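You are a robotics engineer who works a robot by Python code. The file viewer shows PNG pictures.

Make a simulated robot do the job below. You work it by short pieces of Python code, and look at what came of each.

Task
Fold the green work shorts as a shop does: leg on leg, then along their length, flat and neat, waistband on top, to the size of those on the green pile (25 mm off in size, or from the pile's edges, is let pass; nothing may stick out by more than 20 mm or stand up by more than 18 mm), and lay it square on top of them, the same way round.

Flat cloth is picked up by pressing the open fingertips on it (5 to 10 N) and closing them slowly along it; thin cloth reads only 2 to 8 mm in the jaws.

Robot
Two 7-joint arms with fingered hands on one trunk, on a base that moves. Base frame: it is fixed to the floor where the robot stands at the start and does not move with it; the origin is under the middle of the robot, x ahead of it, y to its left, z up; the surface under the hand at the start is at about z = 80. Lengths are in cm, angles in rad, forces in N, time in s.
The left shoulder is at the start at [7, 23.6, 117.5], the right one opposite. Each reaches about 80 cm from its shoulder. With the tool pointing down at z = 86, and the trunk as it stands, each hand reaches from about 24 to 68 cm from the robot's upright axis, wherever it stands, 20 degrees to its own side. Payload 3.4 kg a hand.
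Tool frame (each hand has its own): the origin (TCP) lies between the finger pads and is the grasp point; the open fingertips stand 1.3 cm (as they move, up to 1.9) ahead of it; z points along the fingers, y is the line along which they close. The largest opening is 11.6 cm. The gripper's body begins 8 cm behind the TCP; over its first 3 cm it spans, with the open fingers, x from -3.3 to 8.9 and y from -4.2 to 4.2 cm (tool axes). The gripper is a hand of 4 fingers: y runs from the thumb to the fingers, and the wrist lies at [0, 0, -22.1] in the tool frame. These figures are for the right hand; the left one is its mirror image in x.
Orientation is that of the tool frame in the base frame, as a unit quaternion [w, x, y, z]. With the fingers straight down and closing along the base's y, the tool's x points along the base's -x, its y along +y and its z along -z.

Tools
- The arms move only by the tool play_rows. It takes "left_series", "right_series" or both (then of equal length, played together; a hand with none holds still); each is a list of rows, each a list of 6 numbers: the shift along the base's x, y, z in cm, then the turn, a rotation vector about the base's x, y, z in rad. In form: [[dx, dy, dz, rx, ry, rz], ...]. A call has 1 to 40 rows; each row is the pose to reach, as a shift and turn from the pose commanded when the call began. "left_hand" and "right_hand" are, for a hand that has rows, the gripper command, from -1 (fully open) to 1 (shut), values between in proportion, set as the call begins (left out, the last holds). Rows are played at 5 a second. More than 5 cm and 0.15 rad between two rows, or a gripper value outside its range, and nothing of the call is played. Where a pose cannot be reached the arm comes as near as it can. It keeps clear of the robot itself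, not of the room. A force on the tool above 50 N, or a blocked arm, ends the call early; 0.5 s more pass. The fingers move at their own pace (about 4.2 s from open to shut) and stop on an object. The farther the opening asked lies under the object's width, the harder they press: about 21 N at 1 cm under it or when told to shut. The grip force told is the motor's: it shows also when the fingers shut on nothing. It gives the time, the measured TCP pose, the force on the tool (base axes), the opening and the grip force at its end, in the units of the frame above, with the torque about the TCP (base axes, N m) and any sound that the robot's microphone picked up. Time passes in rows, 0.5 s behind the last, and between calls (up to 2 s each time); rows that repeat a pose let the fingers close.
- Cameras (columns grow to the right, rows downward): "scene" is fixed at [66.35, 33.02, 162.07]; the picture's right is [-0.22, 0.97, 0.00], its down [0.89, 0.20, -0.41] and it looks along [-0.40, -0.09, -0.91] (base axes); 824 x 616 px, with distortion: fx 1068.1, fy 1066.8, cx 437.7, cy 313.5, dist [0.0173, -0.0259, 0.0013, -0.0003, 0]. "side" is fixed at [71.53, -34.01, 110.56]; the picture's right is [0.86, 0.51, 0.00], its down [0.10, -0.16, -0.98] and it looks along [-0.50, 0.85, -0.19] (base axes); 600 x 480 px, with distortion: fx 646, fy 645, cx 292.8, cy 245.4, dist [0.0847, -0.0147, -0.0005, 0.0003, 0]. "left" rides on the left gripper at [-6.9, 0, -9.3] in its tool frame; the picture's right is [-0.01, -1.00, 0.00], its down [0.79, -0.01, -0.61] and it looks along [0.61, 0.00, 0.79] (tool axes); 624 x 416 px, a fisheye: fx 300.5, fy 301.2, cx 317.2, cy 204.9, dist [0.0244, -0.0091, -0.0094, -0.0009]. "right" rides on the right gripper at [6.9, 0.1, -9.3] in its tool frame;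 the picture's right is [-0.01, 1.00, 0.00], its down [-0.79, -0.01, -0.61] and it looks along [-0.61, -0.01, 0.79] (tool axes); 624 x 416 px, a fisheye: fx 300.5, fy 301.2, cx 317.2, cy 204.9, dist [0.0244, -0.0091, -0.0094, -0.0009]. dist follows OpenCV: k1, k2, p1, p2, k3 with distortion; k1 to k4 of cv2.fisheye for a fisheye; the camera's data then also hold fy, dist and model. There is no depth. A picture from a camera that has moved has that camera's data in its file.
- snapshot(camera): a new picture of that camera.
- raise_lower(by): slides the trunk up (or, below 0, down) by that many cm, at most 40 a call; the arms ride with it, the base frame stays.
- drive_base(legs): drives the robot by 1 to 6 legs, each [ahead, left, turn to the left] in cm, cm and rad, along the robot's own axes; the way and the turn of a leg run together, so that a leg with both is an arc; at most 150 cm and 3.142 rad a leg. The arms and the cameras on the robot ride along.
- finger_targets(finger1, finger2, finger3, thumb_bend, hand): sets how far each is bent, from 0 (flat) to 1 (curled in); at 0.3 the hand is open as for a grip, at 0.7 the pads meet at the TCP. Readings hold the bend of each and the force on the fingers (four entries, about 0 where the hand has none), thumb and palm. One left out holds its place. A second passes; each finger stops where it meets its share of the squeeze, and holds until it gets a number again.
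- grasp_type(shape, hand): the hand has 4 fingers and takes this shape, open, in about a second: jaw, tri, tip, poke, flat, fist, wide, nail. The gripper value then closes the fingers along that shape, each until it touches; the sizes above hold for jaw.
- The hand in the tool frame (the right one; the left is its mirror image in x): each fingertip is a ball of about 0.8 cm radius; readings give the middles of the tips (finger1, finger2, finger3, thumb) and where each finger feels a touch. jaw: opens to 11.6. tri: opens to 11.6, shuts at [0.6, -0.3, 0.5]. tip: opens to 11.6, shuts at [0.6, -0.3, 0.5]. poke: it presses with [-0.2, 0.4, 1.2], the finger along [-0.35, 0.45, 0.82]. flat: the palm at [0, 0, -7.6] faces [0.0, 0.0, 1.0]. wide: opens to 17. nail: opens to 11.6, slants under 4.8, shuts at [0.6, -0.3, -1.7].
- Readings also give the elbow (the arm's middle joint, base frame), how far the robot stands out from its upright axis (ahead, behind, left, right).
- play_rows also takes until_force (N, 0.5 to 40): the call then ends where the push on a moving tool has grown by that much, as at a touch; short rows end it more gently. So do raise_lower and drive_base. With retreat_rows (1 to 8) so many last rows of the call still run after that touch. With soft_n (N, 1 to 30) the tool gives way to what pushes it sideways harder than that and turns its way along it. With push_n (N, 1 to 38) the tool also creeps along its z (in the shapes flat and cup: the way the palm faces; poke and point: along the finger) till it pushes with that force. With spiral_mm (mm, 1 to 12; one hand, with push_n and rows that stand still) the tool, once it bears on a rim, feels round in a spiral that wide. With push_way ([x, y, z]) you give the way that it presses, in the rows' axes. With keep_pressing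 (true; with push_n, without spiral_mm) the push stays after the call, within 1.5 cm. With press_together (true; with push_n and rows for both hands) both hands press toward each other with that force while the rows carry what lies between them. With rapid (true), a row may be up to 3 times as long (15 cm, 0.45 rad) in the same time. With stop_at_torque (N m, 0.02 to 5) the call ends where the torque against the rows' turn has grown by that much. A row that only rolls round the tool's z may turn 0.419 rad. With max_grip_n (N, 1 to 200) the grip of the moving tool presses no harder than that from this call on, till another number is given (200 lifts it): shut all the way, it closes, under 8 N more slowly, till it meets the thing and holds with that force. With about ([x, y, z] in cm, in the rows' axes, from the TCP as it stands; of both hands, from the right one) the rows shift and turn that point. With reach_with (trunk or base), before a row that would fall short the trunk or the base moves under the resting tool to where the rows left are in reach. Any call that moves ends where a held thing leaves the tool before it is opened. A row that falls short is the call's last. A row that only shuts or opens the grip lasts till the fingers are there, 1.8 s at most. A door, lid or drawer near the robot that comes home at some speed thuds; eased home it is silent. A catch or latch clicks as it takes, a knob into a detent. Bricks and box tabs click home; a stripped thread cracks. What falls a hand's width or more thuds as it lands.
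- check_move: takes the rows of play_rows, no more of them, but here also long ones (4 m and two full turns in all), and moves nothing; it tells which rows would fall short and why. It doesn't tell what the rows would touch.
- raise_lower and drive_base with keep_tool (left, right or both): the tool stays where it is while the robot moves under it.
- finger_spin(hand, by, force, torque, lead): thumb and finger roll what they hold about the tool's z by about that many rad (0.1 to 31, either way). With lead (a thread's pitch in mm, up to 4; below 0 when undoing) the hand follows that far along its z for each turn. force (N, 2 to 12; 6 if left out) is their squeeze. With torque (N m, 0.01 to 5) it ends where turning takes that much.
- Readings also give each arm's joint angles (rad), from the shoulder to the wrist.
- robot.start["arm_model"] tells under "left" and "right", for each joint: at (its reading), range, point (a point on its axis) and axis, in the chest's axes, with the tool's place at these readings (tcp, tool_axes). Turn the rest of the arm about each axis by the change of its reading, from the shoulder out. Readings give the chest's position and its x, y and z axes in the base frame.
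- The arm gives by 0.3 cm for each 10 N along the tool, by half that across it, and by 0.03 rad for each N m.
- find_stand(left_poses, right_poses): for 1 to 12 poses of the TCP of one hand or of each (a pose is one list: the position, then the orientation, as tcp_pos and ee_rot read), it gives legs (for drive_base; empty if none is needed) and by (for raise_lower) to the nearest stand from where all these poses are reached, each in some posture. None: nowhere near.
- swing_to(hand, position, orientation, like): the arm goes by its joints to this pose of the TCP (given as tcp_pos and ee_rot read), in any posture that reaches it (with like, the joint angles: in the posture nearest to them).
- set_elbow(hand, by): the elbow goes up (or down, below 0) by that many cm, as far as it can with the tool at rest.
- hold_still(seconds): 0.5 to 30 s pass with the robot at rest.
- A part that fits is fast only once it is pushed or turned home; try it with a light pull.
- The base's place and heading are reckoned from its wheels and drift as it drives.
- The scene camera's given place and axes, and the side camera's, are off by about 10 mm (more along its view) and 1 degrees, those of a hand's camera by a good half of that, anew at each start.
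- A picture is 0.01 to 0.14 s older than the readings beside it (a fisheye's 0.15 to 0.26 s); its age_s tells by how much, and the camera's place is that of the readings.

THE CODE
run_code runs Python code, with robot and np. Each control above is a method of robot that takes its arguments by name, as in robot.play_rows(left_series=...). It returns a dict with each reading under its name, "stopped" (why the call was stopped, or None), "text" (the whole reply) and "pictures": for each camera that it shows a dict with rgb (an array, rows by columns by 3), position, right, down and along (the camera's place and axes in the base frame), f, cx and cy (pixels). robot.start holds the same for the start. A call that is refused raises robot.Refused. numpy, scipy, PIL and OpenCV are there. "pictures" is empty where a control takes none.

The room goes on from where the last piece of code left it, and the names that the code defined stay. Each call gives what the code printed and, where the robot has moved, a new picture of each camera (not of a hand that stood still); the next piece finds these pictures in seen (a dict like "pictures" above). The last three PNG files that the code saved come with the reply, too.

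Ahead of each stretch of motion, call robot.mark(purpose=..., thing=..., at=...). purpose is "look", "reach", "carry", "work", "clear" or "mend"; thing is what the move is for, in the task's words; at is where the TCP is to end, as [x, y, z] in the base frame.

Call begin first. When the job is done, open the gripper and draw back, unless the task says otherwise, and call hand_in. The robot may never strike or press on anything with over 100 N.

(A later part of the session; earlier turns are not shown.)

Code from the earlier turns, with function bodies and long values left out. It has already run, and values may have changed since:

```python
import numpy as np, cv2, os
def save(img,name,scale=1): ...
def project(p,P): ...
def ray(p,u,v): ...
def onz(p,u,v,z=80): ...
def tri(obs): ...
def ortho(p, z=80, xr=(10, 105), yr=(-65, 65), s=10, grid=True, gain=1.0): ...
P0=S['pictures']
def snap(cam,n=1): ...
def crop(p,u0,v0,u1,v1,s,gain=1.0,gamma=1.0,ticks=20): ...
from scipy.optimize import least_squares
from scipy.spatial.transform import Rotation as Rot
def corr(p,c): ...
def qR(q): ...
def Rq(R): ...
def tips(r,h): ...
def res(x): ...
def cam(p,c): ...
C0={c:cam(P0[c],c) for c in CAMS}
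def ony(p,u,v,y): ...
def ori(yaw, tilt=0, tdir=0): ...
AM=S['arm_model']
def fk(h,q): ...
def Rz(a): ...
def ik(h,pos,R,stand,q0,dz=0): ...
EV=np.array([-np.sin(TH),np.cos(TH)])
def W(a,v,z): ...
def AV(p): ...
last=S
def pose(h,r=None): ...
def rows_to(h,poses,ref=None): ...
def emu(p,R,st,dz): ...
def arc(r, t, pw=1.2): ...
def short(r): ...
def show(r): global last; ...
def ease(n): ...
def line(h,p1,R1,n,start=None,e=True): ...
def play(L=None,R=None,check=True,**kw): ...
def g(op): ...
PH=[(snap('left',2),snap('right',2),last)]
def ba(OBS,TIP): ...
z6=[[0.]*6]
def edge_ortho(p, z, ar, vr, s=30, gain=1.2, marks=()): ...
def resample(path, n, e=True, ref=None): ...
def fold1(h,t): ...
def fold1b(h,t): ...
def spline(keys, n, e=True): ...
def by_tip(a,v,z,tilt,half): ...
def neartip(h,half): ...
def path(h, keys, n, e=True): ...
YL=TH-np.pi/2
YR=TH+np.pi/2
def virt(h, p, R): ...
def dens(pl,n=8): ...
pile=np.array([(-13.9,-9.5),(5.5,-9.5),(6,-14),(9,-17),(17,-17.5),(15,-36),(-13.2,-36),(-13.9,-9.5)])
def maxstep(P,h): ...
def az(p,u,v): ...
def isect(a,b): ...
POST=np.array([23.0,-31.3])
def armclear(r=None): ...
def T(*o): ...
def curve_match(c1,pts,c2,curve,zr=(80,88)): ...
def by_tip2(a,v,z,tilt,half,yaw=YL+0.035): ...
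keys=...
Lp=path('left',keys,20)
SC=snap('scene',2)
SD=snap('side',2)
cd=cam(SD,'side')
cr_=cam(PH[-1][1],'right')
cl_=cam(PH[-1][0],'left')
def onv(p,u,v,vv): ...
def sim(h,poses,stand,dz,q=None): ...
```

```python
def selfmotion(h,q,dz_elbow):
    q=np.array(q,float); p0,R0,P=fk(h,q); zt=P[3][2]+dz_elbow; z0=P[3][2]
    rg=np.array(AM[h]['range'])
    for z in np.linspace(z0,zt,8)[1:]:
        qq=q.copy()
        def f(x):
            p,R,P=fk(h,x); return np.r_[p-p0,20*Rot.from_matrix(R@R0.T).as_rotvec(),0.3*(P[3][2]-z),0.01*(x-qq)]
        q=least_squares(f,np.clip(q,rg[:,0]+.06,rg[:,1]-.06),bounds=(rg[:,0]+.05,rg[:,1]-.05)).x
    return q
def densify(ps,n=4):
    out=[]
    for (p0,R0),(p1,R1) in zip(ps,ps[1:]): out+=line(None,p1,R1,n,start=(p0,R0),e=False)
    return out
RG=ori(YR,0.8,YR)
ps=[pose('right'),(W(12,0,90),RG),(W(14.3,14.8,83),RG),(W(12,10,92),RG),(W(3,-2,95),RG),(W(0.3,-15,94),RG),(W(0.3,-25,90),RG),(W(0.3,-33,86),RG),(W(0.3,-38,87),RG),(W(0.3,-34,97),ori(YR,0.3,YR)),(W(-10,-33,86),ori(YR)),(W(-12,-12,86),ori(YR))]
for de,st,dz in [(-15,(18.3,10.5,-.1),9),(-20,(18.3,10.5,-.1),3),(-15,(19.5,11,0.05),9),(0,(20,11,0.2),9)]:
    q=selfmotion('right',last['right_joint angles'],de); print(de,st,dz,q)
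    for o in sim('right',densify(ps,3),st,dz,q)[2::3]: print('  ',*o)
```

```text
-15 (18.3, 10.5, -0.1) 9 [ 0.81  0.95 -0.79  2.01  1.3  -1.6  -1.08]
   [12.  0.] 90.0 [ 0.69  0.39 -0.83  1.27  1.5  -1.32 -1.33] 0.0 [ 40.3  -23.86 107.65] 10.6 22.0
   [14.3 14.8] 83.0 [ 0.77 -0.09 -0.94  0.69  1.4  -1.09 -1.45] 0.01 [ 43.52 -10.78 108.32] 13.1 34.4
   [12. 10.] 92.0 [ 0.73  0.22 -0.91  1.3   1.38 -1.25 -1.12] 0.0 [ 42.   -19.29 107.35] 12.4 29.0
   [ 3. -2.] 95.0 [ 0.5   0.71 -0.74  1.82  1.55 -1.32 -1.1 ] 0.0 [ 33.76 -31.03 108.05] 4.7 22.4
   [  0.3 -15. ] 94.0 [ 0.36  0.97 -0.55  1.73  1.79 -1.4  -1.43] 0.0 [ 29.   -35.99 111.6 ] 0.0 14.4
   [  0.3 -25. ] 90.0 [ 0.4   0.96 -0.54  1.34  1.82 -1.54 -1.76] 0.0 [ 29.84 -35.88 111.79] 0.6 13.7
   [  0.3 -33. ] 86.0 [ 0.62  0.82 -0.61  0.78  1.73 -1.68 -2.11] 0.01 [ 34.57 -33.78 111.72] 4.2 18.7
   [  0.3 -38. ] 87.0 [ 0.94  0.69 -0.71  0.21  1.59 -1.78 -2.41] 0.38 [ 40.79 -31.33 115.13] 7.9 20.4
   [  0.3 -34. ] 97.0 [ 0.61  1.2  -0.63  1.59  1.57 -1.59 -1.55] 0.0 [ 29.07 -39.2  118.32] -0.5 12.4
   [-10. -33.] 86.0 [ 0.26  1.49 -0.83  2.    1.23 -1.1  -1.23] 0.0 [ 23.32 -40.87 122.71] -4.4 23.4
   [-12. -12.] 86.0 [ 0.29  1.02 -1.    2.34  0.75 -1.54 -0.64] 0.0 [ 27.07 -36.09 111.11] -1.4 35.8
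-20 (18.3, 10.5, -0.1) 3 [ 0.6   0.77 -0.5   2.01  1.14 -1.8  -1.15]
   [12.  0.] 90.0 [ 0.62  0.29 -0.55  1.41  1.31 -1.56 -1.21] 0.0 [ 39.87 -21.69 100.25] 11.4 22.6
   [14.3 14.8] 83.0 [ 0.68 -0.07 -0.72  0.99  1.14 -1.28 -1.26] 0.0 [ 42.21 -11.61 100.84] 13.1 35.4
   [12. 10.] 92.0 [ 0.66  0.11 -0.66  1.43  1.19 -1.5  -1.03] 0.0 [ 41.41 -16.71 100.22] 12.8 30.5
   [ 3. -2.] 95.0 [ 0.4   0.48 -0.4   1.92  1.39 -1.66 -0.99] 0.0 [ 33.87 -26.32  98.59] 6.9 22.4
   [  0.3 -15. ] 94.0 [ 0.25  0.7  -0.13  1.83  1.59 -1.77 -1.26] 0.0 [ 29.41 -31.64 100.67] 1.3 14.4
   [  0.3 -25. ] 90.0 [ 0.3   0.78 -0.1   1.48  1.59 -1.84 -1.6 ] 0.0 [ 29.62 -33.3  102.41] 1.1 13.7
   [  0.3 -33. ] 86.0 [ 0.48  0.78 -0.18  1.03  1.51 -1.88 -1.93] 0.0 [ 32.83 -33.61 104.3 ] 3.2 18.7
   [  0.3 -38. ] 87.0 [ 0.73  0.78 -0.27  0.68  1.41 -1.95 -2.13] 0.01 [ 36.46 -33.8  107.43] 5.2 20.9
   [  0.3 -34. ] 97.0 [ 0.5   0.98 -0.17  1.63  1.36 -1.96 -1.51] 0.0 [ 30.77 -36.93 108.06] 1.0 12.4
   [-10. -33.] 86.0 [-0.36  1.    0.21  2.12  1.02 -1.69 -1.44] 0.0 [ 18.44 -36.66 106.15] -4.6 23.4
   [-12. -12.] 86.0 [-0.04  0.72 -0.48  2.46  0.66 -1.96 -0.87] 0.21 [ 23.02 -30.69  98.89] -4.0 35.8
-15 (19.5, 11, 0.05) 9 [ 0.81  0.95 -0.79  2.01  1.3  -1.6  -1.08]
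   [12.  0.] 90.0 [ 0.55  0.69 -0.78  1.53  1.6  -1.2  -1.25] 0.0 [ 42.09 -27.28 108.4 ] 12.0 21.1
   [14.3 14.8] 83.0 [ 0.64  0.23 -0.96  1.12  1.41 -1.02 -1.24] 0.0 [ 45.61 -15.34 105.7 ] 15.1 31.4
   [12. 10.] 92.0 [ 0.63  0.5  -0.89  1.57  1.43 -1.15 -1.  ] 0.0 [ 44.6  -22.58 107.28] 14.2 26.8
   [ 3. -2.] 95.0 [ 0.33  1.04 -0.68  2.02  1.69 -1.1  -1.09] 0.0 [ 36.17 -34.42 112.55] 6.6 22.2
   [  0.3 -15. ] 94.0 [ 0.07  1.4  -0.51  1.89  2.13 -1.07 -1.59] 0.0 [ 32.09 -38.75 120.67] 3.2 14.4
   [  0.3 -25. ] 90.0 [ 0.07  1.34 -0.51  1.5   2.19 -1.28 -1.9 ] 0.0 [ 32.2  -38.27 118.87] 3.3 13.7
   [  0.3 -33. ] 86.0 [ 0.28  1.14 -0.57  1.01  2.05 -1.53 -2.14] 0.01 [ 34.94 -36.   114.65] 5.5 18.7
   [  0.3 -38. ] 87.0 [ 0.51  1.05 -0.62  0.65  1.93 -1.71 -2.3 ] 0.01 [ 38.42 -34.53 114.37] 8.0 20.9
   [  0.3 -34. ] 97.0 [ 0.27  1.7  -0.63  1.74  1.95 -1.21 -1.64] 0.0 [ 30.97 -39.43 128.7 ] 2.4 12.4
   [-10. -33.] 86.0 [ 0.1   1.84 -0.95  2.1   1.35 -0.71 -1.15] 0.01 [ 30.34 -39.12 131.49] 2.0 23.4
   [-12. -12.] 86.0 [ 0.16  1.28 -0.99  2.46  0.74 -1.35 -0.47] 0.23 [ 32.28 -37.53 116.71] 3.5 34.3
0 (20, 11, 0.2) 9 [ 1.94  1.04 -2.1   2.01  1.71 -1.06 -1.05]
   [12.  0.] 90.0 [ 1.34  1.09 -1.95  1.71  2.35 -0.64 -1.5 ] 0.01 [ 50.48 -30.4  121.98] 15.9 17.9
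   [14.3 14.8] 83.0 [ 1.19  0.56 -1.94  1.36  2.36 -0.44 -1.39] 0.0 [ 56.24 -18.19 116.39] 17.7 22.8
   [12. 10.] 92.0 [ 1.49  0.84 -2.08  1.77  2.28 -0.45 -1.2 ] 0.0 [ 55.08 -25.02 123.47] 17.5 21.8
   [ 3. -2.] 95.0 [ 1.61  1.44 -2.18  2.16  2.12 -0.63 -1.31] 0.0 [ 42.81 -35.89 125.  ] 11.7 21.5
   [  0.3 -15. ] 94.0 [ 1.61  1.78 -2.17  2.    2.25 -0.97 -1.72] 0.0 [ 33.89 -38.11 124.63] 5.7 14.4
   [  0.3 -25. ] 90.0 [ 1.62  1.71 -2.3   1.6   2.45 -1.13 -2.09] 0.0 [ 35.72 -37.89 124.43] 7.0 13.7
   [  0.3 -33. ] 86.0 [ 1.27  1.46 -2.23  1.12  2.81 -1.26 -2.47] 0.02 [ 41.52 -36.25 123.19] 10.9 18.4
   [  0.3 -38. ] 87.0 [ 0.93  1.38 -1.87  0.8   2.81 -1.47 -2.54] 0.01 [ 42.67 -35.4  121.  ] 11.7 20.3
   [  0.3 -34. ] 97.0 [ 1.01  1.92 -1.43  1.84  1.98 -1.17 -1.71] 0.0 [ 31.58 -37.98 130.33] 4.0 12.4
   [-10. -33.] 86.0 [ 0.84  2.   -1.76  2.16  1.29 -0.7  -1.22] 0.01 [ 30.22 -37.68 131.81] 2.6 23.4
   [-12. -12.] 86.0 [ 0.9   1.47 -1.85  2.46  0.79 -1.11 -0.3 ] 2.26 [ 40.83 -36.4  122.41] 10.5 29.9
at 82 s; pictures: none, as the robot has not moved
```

```python
robot.mark(purpose='work',thing='green work shorts',at=[float(x) for x in W(4.2,35.6,81.9)])
Lp=path('left',[(1.6,W(4.6,35.2,90),ori(YL,0.03,YL)),(2.6,W(4.2,35.6,85),ori(YL)),(3.3,W(4.2,35.6,82.3),ori(YL))],16)
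r=play(Lp,left_hand=g(2.2))
r=robot.play_rows(left_series=z6*7,push_n=15); show(r)
PH.append((snap('left',2),snap('right',2),last)); SD1=snap('side',2)
r=play(line('left',W(4.0,31,87.5),ori(YL),7) if False else path('left',[(1,W(4.2,35.3,85),ori(YL)),(2,W(4.0,31,87.5),ori(YL))],7))
PH.append((snap('left',2),snap('right',2),last)); SD2=snap('side',2)
save(np.vstack([crop(x,380,350,600,480,4,gain=1.6) for x in (SD,SD1,SD2)]),'c1.png')
```

```text
t 85.4 stopped None base [18.3, 10.53, -0.099] chest [18.46, 10.37, 126.64]
  left [54.67 38.22 82.29] av [ 4.23 35.59] yaw -83.5 z [-0. -0. -1.] F [0.2, 0.4, 0.8] open 2.16 grip 0.1 ff [0.1, 0.0, 0.1, 0.0, 0.0, 0.0] 
     q [0.318, 1.265, -0.955, 2.037, 0.997, -1.189, -0.585]
  right [ 61.47 -13.71 101.96] av [  5.01 -16.78] yaw 106.1 z [ 0.14  0.21 -0.97] F [0.7, -0.7, -0.3] open 5.93 grip 0.1 ff [0.1, 0.0, 0.0, 0.0, 0.1, 0.1] 
     q [1.943, 1.04, -2.1, 2.009, 1.709, -1.061, -1.047]
t 87.0 stopped None base [18.3, 10.53, -0.099] chest [18.31, 10.26, 126.64]
  left [54.67 38.13 81.76] av [ 4.22 35.5 ] yaw -83.5 z [ 0. -0. -1.] F [-0.1, 0.6, 14.3] open 2.32 grip 0.0 ff [0.0, 0.0, 0.1, 0.1, 0.0, 0.0] 
     q [0.312, 1.251, -0.958, 2.018, 0.986, -1.18, -0.59]
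  right [ 61.4  -13.8  101.94] av [  4.93 -16.86] yaw 106.1 z [ 0.14  0.21 -0.97] F [0.6, -0.6, -0.3] open 5.93 grip 0.1 ff [0.0, 0.1, 0.1, 0.1, 0.0, 0.1] 
     q [1.941, 1.038, -2.1, 2.007, 1.709, -1.059, -1.049]
   left_mean force [0.15, 0.35, 9.11]
   right_mean force [0.72, -0.61, -0.42]
t 89.0 stopped None base [18.3, 10.53, -0.099] chest [18.48, 10.34, 126.63]
  left [54.96 33.72 86.99] av [ 4.   31.09] yaw -83.5 z [-0.    0.01 -1.  ] F [0.9, 0.3, 0.3] open 2.28 grip 0.1 ff [0.0, 0.0, 0.0, 0.0, 0.0, 0.0] 
     q [0.405, 1.192, -0.918, 2.161, 1.005, -1.4, -0.471]
  right [ 61.47 -13.72 101.96] av [  5.01 -16.79] yaw 106.1 z [ 0.14  0.21 -0.97] F [0.5, -1.1, -0.6] open 5.93 grip 0.1 ff [0.1, 0.0, 0.0, 0.0, 0.0, 0.1] 
     q [1.943, 1.04, -2.1, 2.011, 1.709, -1.061, -1.047]
at 89 s; pictures: scene, left, side, c1.png
```

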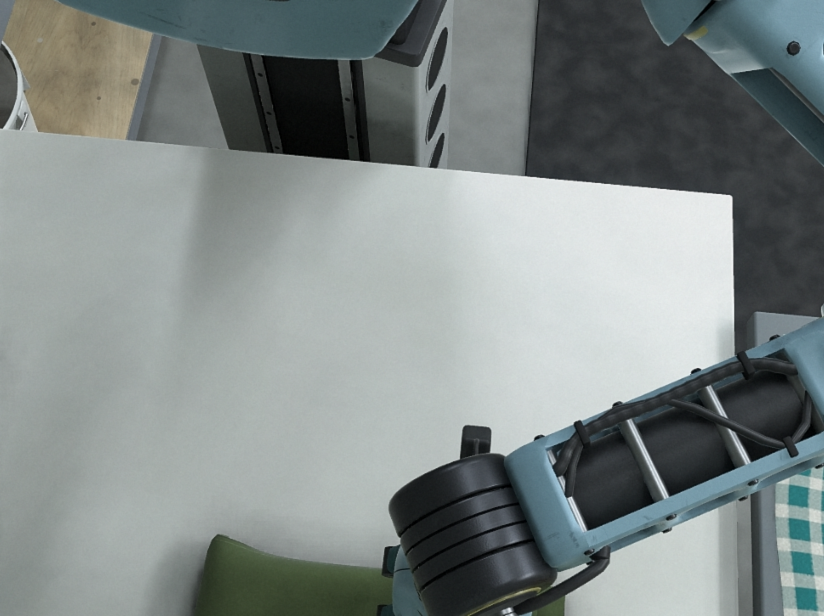

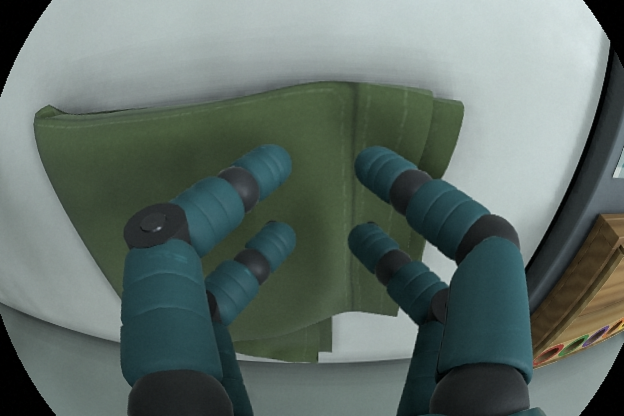

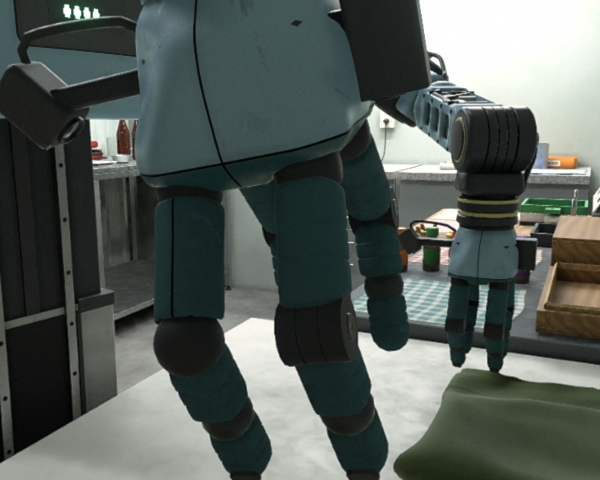

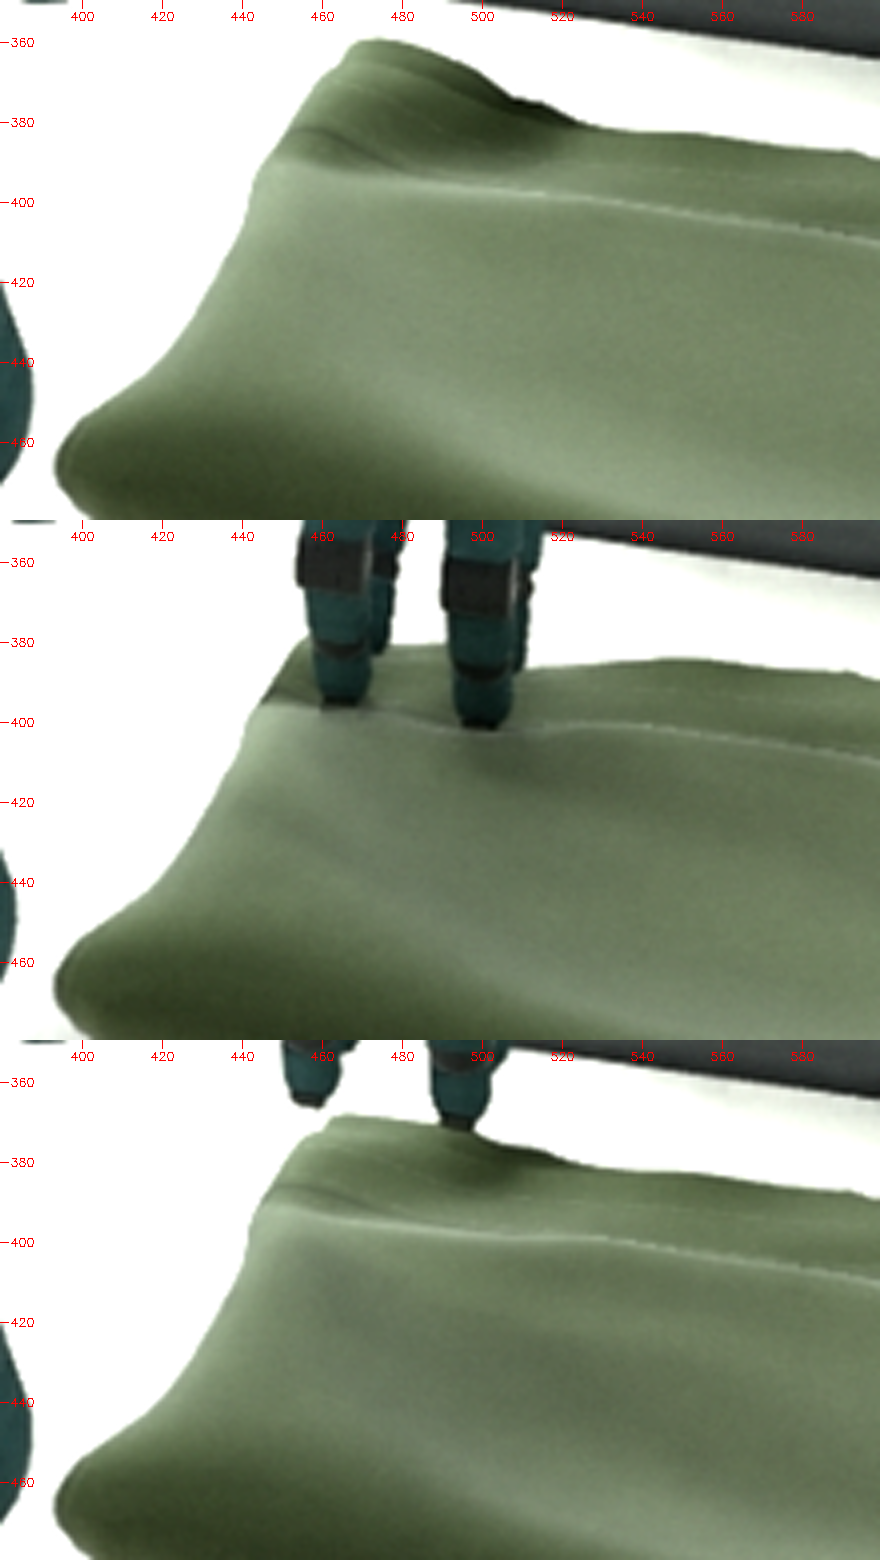

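```python
cs=cam(snap('scene',2),'scene'); cd=cam(SD2,'side'); cr_=cam(PH[-1][1],'right'); cl_=cam(PH[-1][0],'left')
save(crop(PH[-1][0],20,60,480,260,3,gain=1.9),'c1.png')
print('left vs side',curve_match(cl_,[(70,114),(100,112),(150,108),(200,101),(250,92),(290,85),(330,81),(380,84),(420,88)],cd,[(394,466),(398,456),(418,442),(432,422),(440,406),(443,393),(452,379),(463,369)],(80,86)))
print('left vs scene',curve_match(cl_,[(70,114),(100,112),(150,108),(200,101),(250,92)],cs,[(216,535),(235,542),(255,551),(300,561),(340,566),(382,568)],(80,86)))
def onx(p,u,v,x):
    d=ray(p,u,v); o=np.array(p['position']); return o+d*(x-o[0])/d[0]
for x in [-7,-6,-5,-4]: print(x,onx(C0['scene'],178,0,x),onx(C0['scene'],360,0,x),onx(C0['scene'],368,161,x),onx(C0['scene'],222,148,x))
```

```text
left vs side [[ 0.38 16.51 82.4   0.35]
 [ 0.71 18.79 82.15  0.37]
 [ 0.94 22.3  82.15  0.23]
 [ 0.9  25.21 82.05  0.29]
 [ 0.71 27.77 81.75  0.23]
 [ 0.47 29.75 81.6   0.23]
 [ 0.31 31.69 81.5   0.08]
 [ 0.39 34.16 81.5   0.22]
 [ 0.48 36.28 81.45  0.25]]
left vs scene [[ 0.6  15.61 81.55  0.34]
 [ 0.91 18.18 81.45  0.45]
 [ 1.11 21.95 81.6   0.12]
 [ 0.99 25.09 81.75  0.25]
 [ 1.19 27.38 80.   32.59]]
-7 [ -7.   -10.8   64.45] [-7.   10.65 70.3 ] [-7.   10.14 37.55] [ -7.   -11.03  33.32]
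-6 [ -6.   -10.2   65.78] [-6.   10.96 71.56] [-6.   10.45 39.25] [ -6.   -10.43  35.08]
-5 [-5.   -9.6  67.11] [-5.   11.27 72.81] [-5.   10.77 40.95] [-5.   -9.82 36.84]
-4 [-4.   -9.   68.45] [-4.   11.57 74.06] [-4.   11.08 42.65] [-4.   -9.22 38.6 ]
at 89 s; pictures: c1.png
```

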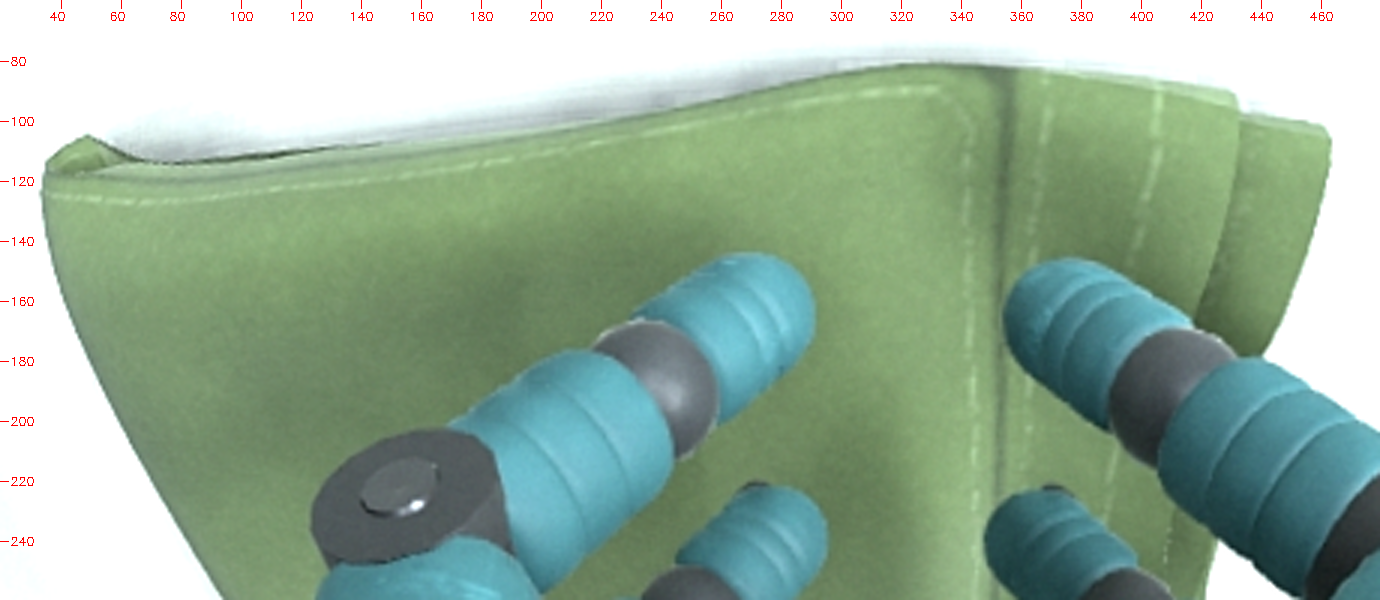

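```python
robot.mark(purpose='work',thing='green work shorts',at=[float(x) for x in W(4.0,22.8,82.4)])
Lp=path('left',[(1.5,W(4.0,24,86.8),ori(YL)),(2.3,W(4.0,22.8,84.8),ori(YL)),(3,W(4.0,22.8,82.8),ori(YL))],11)
r=play(Lp,left_hand=g(5.4))
r=robot.play_rows(left_series=z6*7,push_n=15); show(r)
PH.append((snap('left',2),snap('right',2),last)); SD1=snap('side',2)
robot.mark(purpose='clear',thing='green work shorts',at=[float(x) for x in W(2,15,102)])
r=play(path('left',[(1,W(4.0,22.6,86),ori(YL)),(3,W(2,15,102),ori(YL-0.3,0.1,YL))],12))
PH.append((snap('left',2),snap('right',2),last)); SD3=snap('side',2)
save(np.vstack([crop(x,380,350,600,480,4,gain=1.6) for x in (SD2,SD1,SD3)]),'c1.png')
```

```text
t 91.6 stopped None base [18.3, 10.53, -0.099] chest [18.49, 10.3, 126.64]
  left [55.86 25.45 82.86] av [ 3.94 22.77] yaw -83.5 z [-0.01 -0.   -1.  ] F [0.2, -0.2, 0.9] open 5.38 grip 0.0 ff [0.0, 0.0, 0.0, 0.0, 0.1, 0.1] 
     q [0.461, 0.853, -1.035, 1.991, 0.82, -1.489, -0.384]
  right [ 61.47 -13.76 101.95] av [  5.01 -16.83] yaw 106.1 z [ 0.14  0.21 -0.97] F [0.7, -0.9, -0.6] open 5.93 grip 0.0 ff [0.0, 0.0, 0.0, 0.0, 0.0, 0.0] 
     q [1.943, 1.04, -2.1, 2.011, 1.709, -1.061, -1.047]
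t 93.4 stopped None base [18.3, 10.53, -0.099] chest [18.29, 10.26, 126.65]
  left [55.9  25.38 82.03] av [ 3.97 22.69] yaw -83.5 z [ 0.01 -0.   -1.  ] F [-0.9, 0.7, 15.2] open 5.43 grip 0.2 ff [0.1, 0.0, 0.0, 0.0, 0.0, 0.0] 
     q [0.454, 0.843, -1.045, 1.969, 0.798, -1.464, -0.387]
  right [ 61.38 -13.79 101.95] av [  4.92 -16.85] yaw 106.1 z [ 0.14  0.21 -0.97] F [0.6, -1.2, -0.4] open 5.93 grip 0.1 ff [0.0, 0.0, 0.0, 0.1, 0.0, 0.0] 
     q [1.941, 1.038, -2.1, 2.007, 1.709, -1.059, -1.049]
   left_mean force [0.37, 0.28, 7.8]
   right_mean force [0.54, -1.08, -0.48]
t 98.7 stopped None base [18.3, 10.53, -0.099] chest [18.51, 10.28, 126.61]
  left [ 54.8   17.59 101.5 ] av [ 1.99 15.08] yaw -100.6 z [ 0.01 -0.1  -1.  ] F [0.6, -0.1, 0.1] open 5.38 grip 0.0 ff [0.0, 0.1, 0.0, 0.0, 0.0, 0.0] 
     q [0.92, 0.75, -1.028, 2.255, 1.243, -1.805, -0.333]
  right [ 61.47 -13.78 101.95] av [  5.01 -16.85] yaw 106.1 z [ 0.14  0.21 -0.97] F [0.2, -1.0, -0.4] open 5.93 grip 0.0 ff [0.0, 0.1, 0.0, 0.1, 0.0, 0.1] 
     q [1.944, 1.042, -2.1, 2.012, 1.709, -1.061, -1.045]
at 99 s; pictures: scene, left, side, c1.png
```

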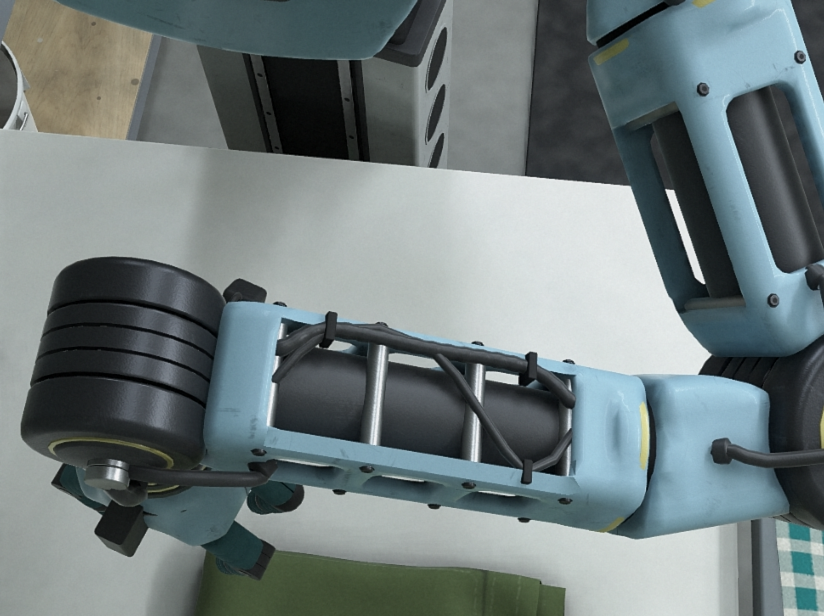

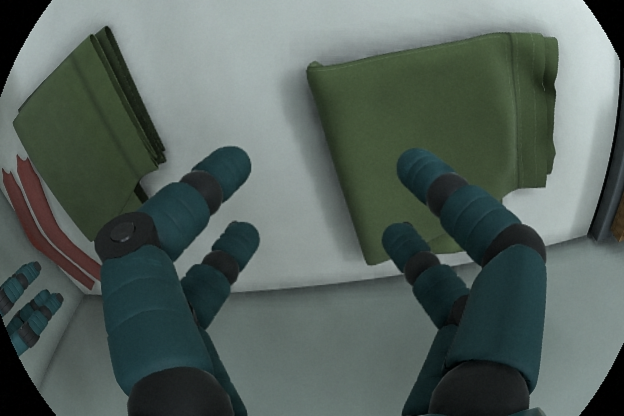

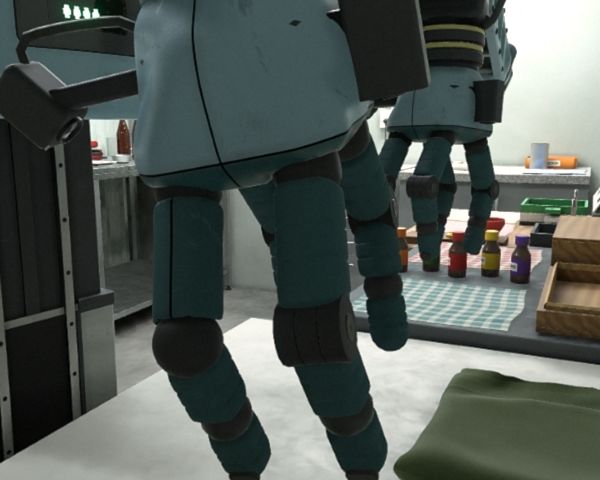

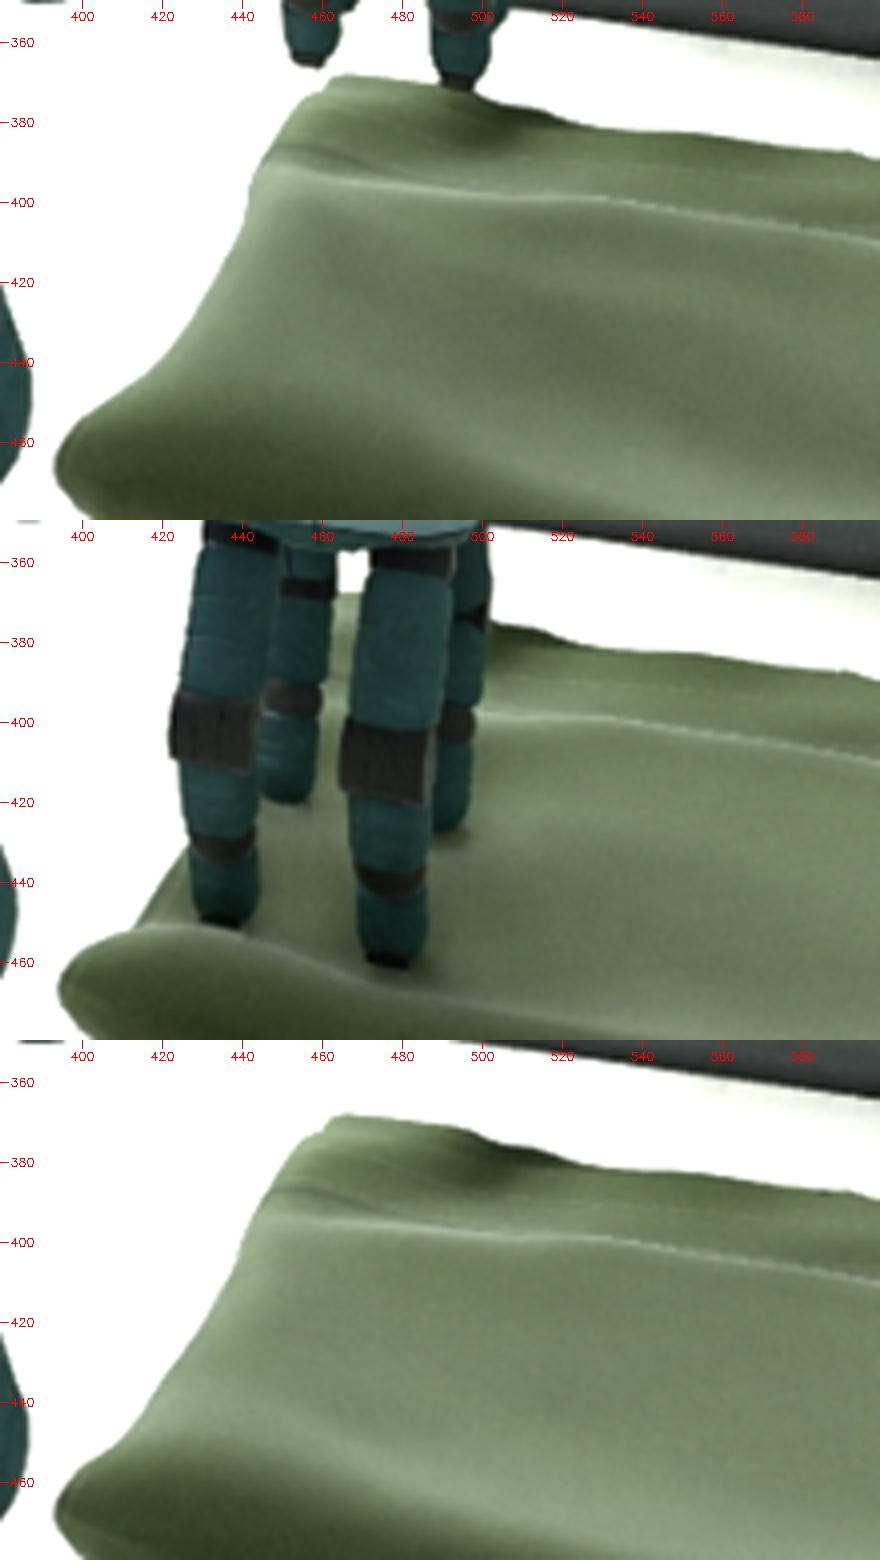

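```python
VIEW_PILE_L=PH[-1][0]
robot.mark(purpose='reach',thing='green work shorts',at=[float(x) for x in W(14.3,14,82.8)])
r=robot.drive_base(legs=[[1.1,0.9,0.35]]); show(r); print(armclear(),r['stands out'])
PH.append((snap('left',3),snap('right',3),last))
cr_=cam(PH[-1][1],'right'); cl_=cam(PH[-1][0],'left')
save(edge_ortho(cr_,80.0,(-5,38),(-40,56),14,1.4),'c1.png')
save(edge_ortho(cl_,80.0,(-20,38),(-40,56),14,1.6),'c2.png')
save(edge_ortho(cam(VIEW_PILE_L,'left'),82.5,(-20,38),(-40,46),16,1.7,[pile]),'c3.png')
```

```text
t 100.6 stopped None base [19.1, 11.44, 0.242] chest [19.58, 11.39, 126.61]
  left [ 51.31  30.58 101.4 ] av [ 0.01 28.39] yaw -80.9 z [ 0.04 -0.09 -1.  ] F [0.8, -0.4, 0.3] open 5.38 grip 0.1 ff [0.0, 0.0, 0.0, 0.1, 0.0, 0.1] 
     q [0.916, 0.752, -1.026, 2.253, 1.243, -1.801, -0.339]
  right [ 68.14   3.23 101.95] av [13.59 -0.72] yaw 125.7 z [ 0.06  0.24 -0.97] F [0.9, -0.1, -0.2] open 5.93 grip 0.1 ff [0.1, 0.0, 0.0, 0.0, 0.1, 0.0] 
     q [1.944, 1.042, -2.1, 2.011, 1.709, -1.061, -1.047]
17.13608837536615 [50.0, 26.0, 48.0, 53.0]
at 101 s; pictures: scene, right, left, side, c1.png, c2.png, c3.png
```

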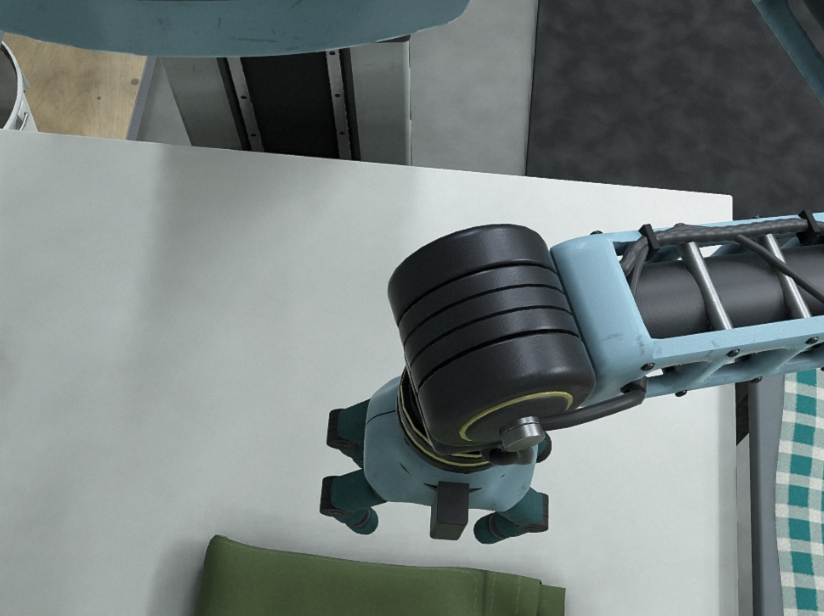

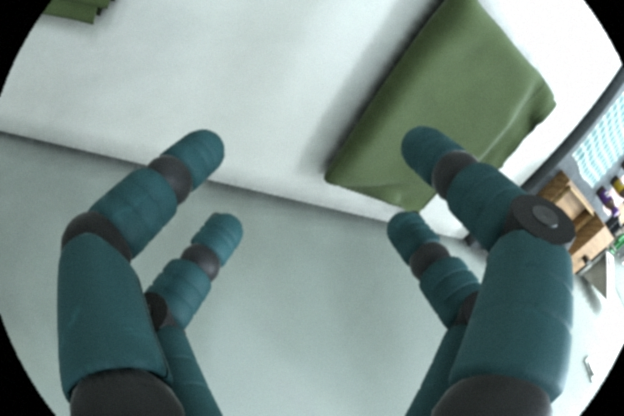

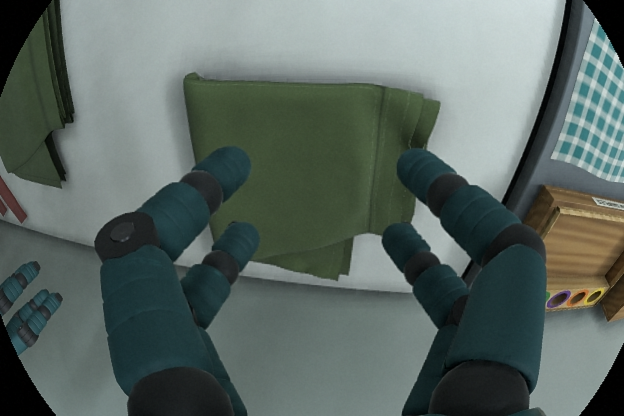

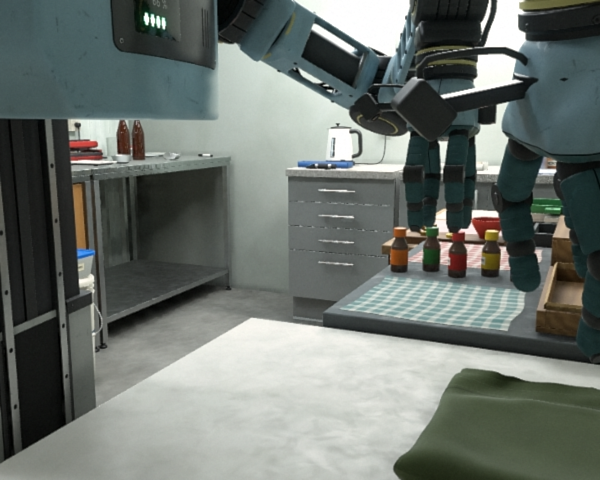

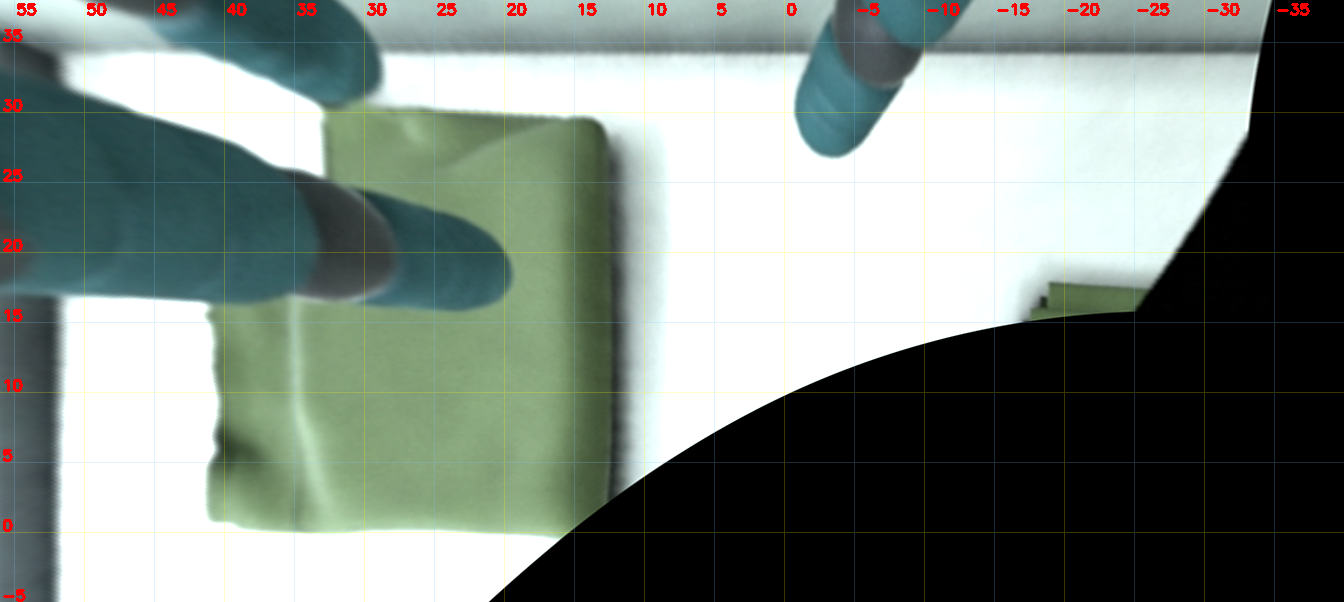

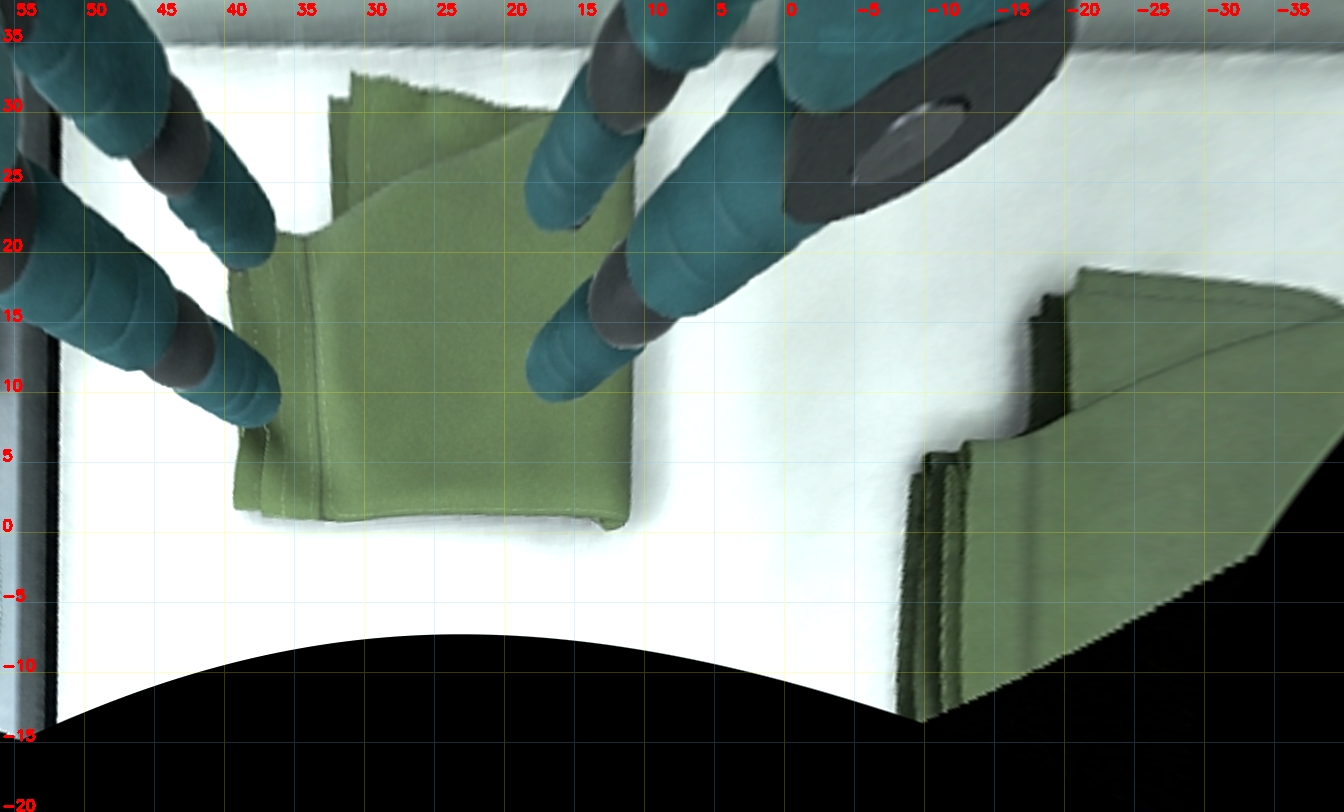

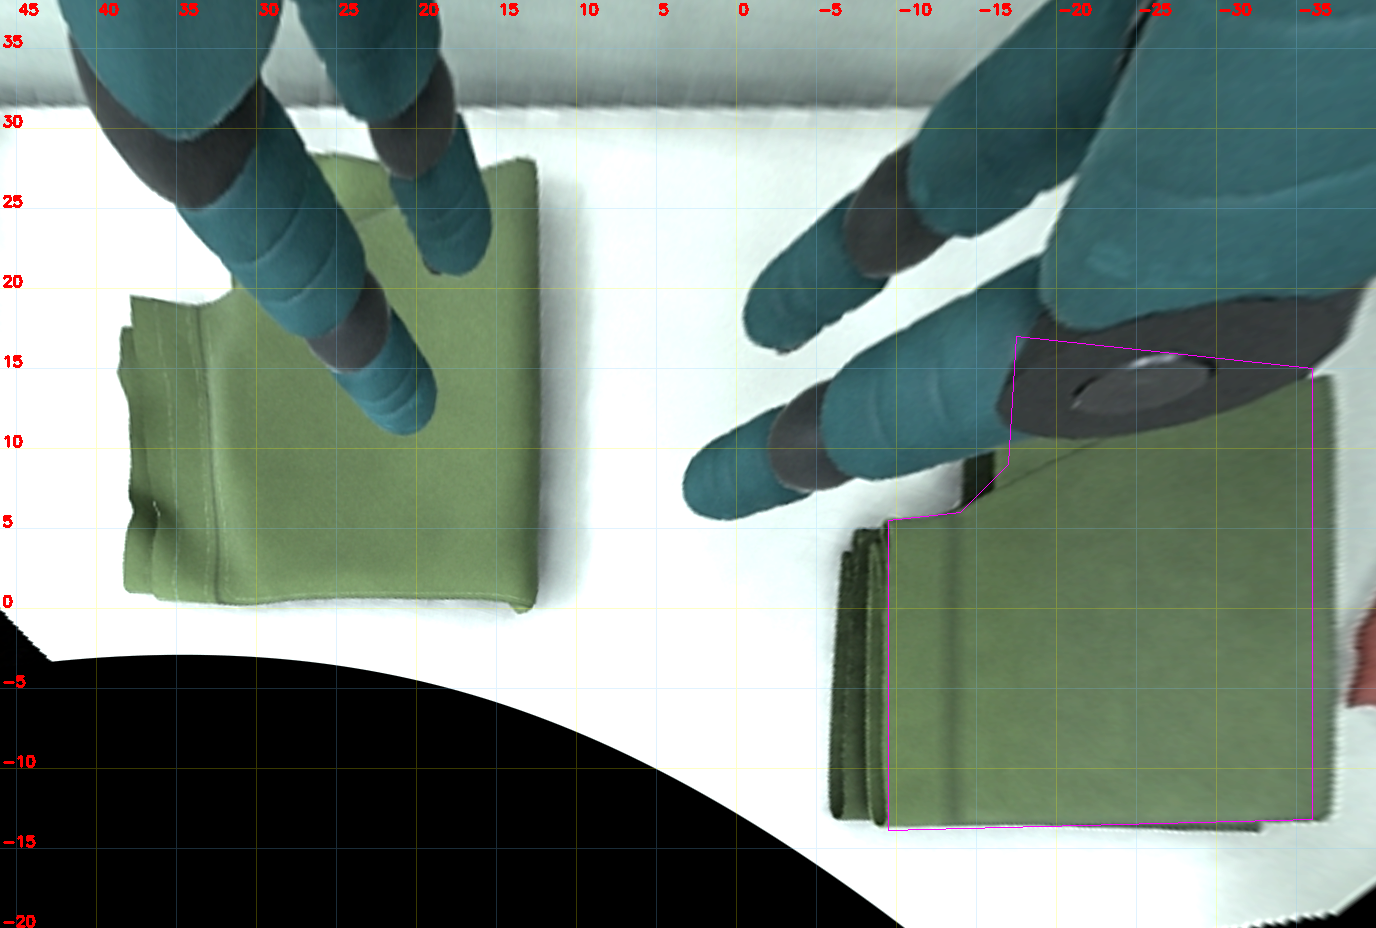

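```python
def low_tip(a,v,z,tilt,half,yaw=YR):
    R=ori(yaw,tilt,yaw); return W(a,v,z)-R@np.array([0,-half,0.5]),R
robot.mark(purpose='reach',thing='green work shorts',at=[float(x) for x in low_tip(14.3,12.2,80.9,0.95,2.8)[0]])
Rp=path('right',[(2,*low_tip(14.2,4.5,87.5,0.5,2.8)),(3,*low_tip(14.3,8.2,82.3,0.6,2.8)),(3.6,*low_tip(14.3,10.0,81.05,0.64,2.8))],16)
print(maxstep(Rp,'right'))
r=play(R=Rp,right_hand=g(4.0)); print(armclear(),tips(last,'right'))
PH.append((snap('left',3),snap('right',3),last))
save(crop(PH[-1][1],130,0,500,400,3,gain=1.5),'c1.png'); save(crop(PH[-1][0],40,40,300,300,4,gain=1.8),'c2.png')
```

```text
(np.float64(1.9343967900713446), 0.0850716112244598)
t 104.6 stopped None base [19.1, 11.44, 0.242] chest [19.61, 11.39, 126.52]
  left [ 51.31  30.58 101.4 ] av [ 0.01 28.39] yaw -80.9 z [ 0.04 -0.09 -1.  ] F [0.9, -0.5, 0.2] open 5.38 grip 0.2 ff [0.0, 0.0, 0.0, 0.0, 0.0, 0.1] 
     q [0.918, 0.752, -1.025, 2.255, 1.246, -1.803, -0.337]
  right [67.39 15.87 83.1 ] av [14.3  11.93] yaw 96.2 z [-0.07  0.6  -0.8 ] F [1.3, -1.0, 0.5] open 3.93 grip 0.1 ff [0.1, 0.0, 0.0, 0.0, 0.0, 0.0] 
     q [1.257, 0.668, -1.957, 1.473, 2.009, -0.499, -1.031]
18.39107583142991 [[65.23 18.1  84.45]
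 [68.93 18.58 84.4 ]
 [69.56 14.11 81.04]
 [65.7  13.74 80.99]]
at 105 s; pictures: scene, right, side, c1.png, c2.png
```

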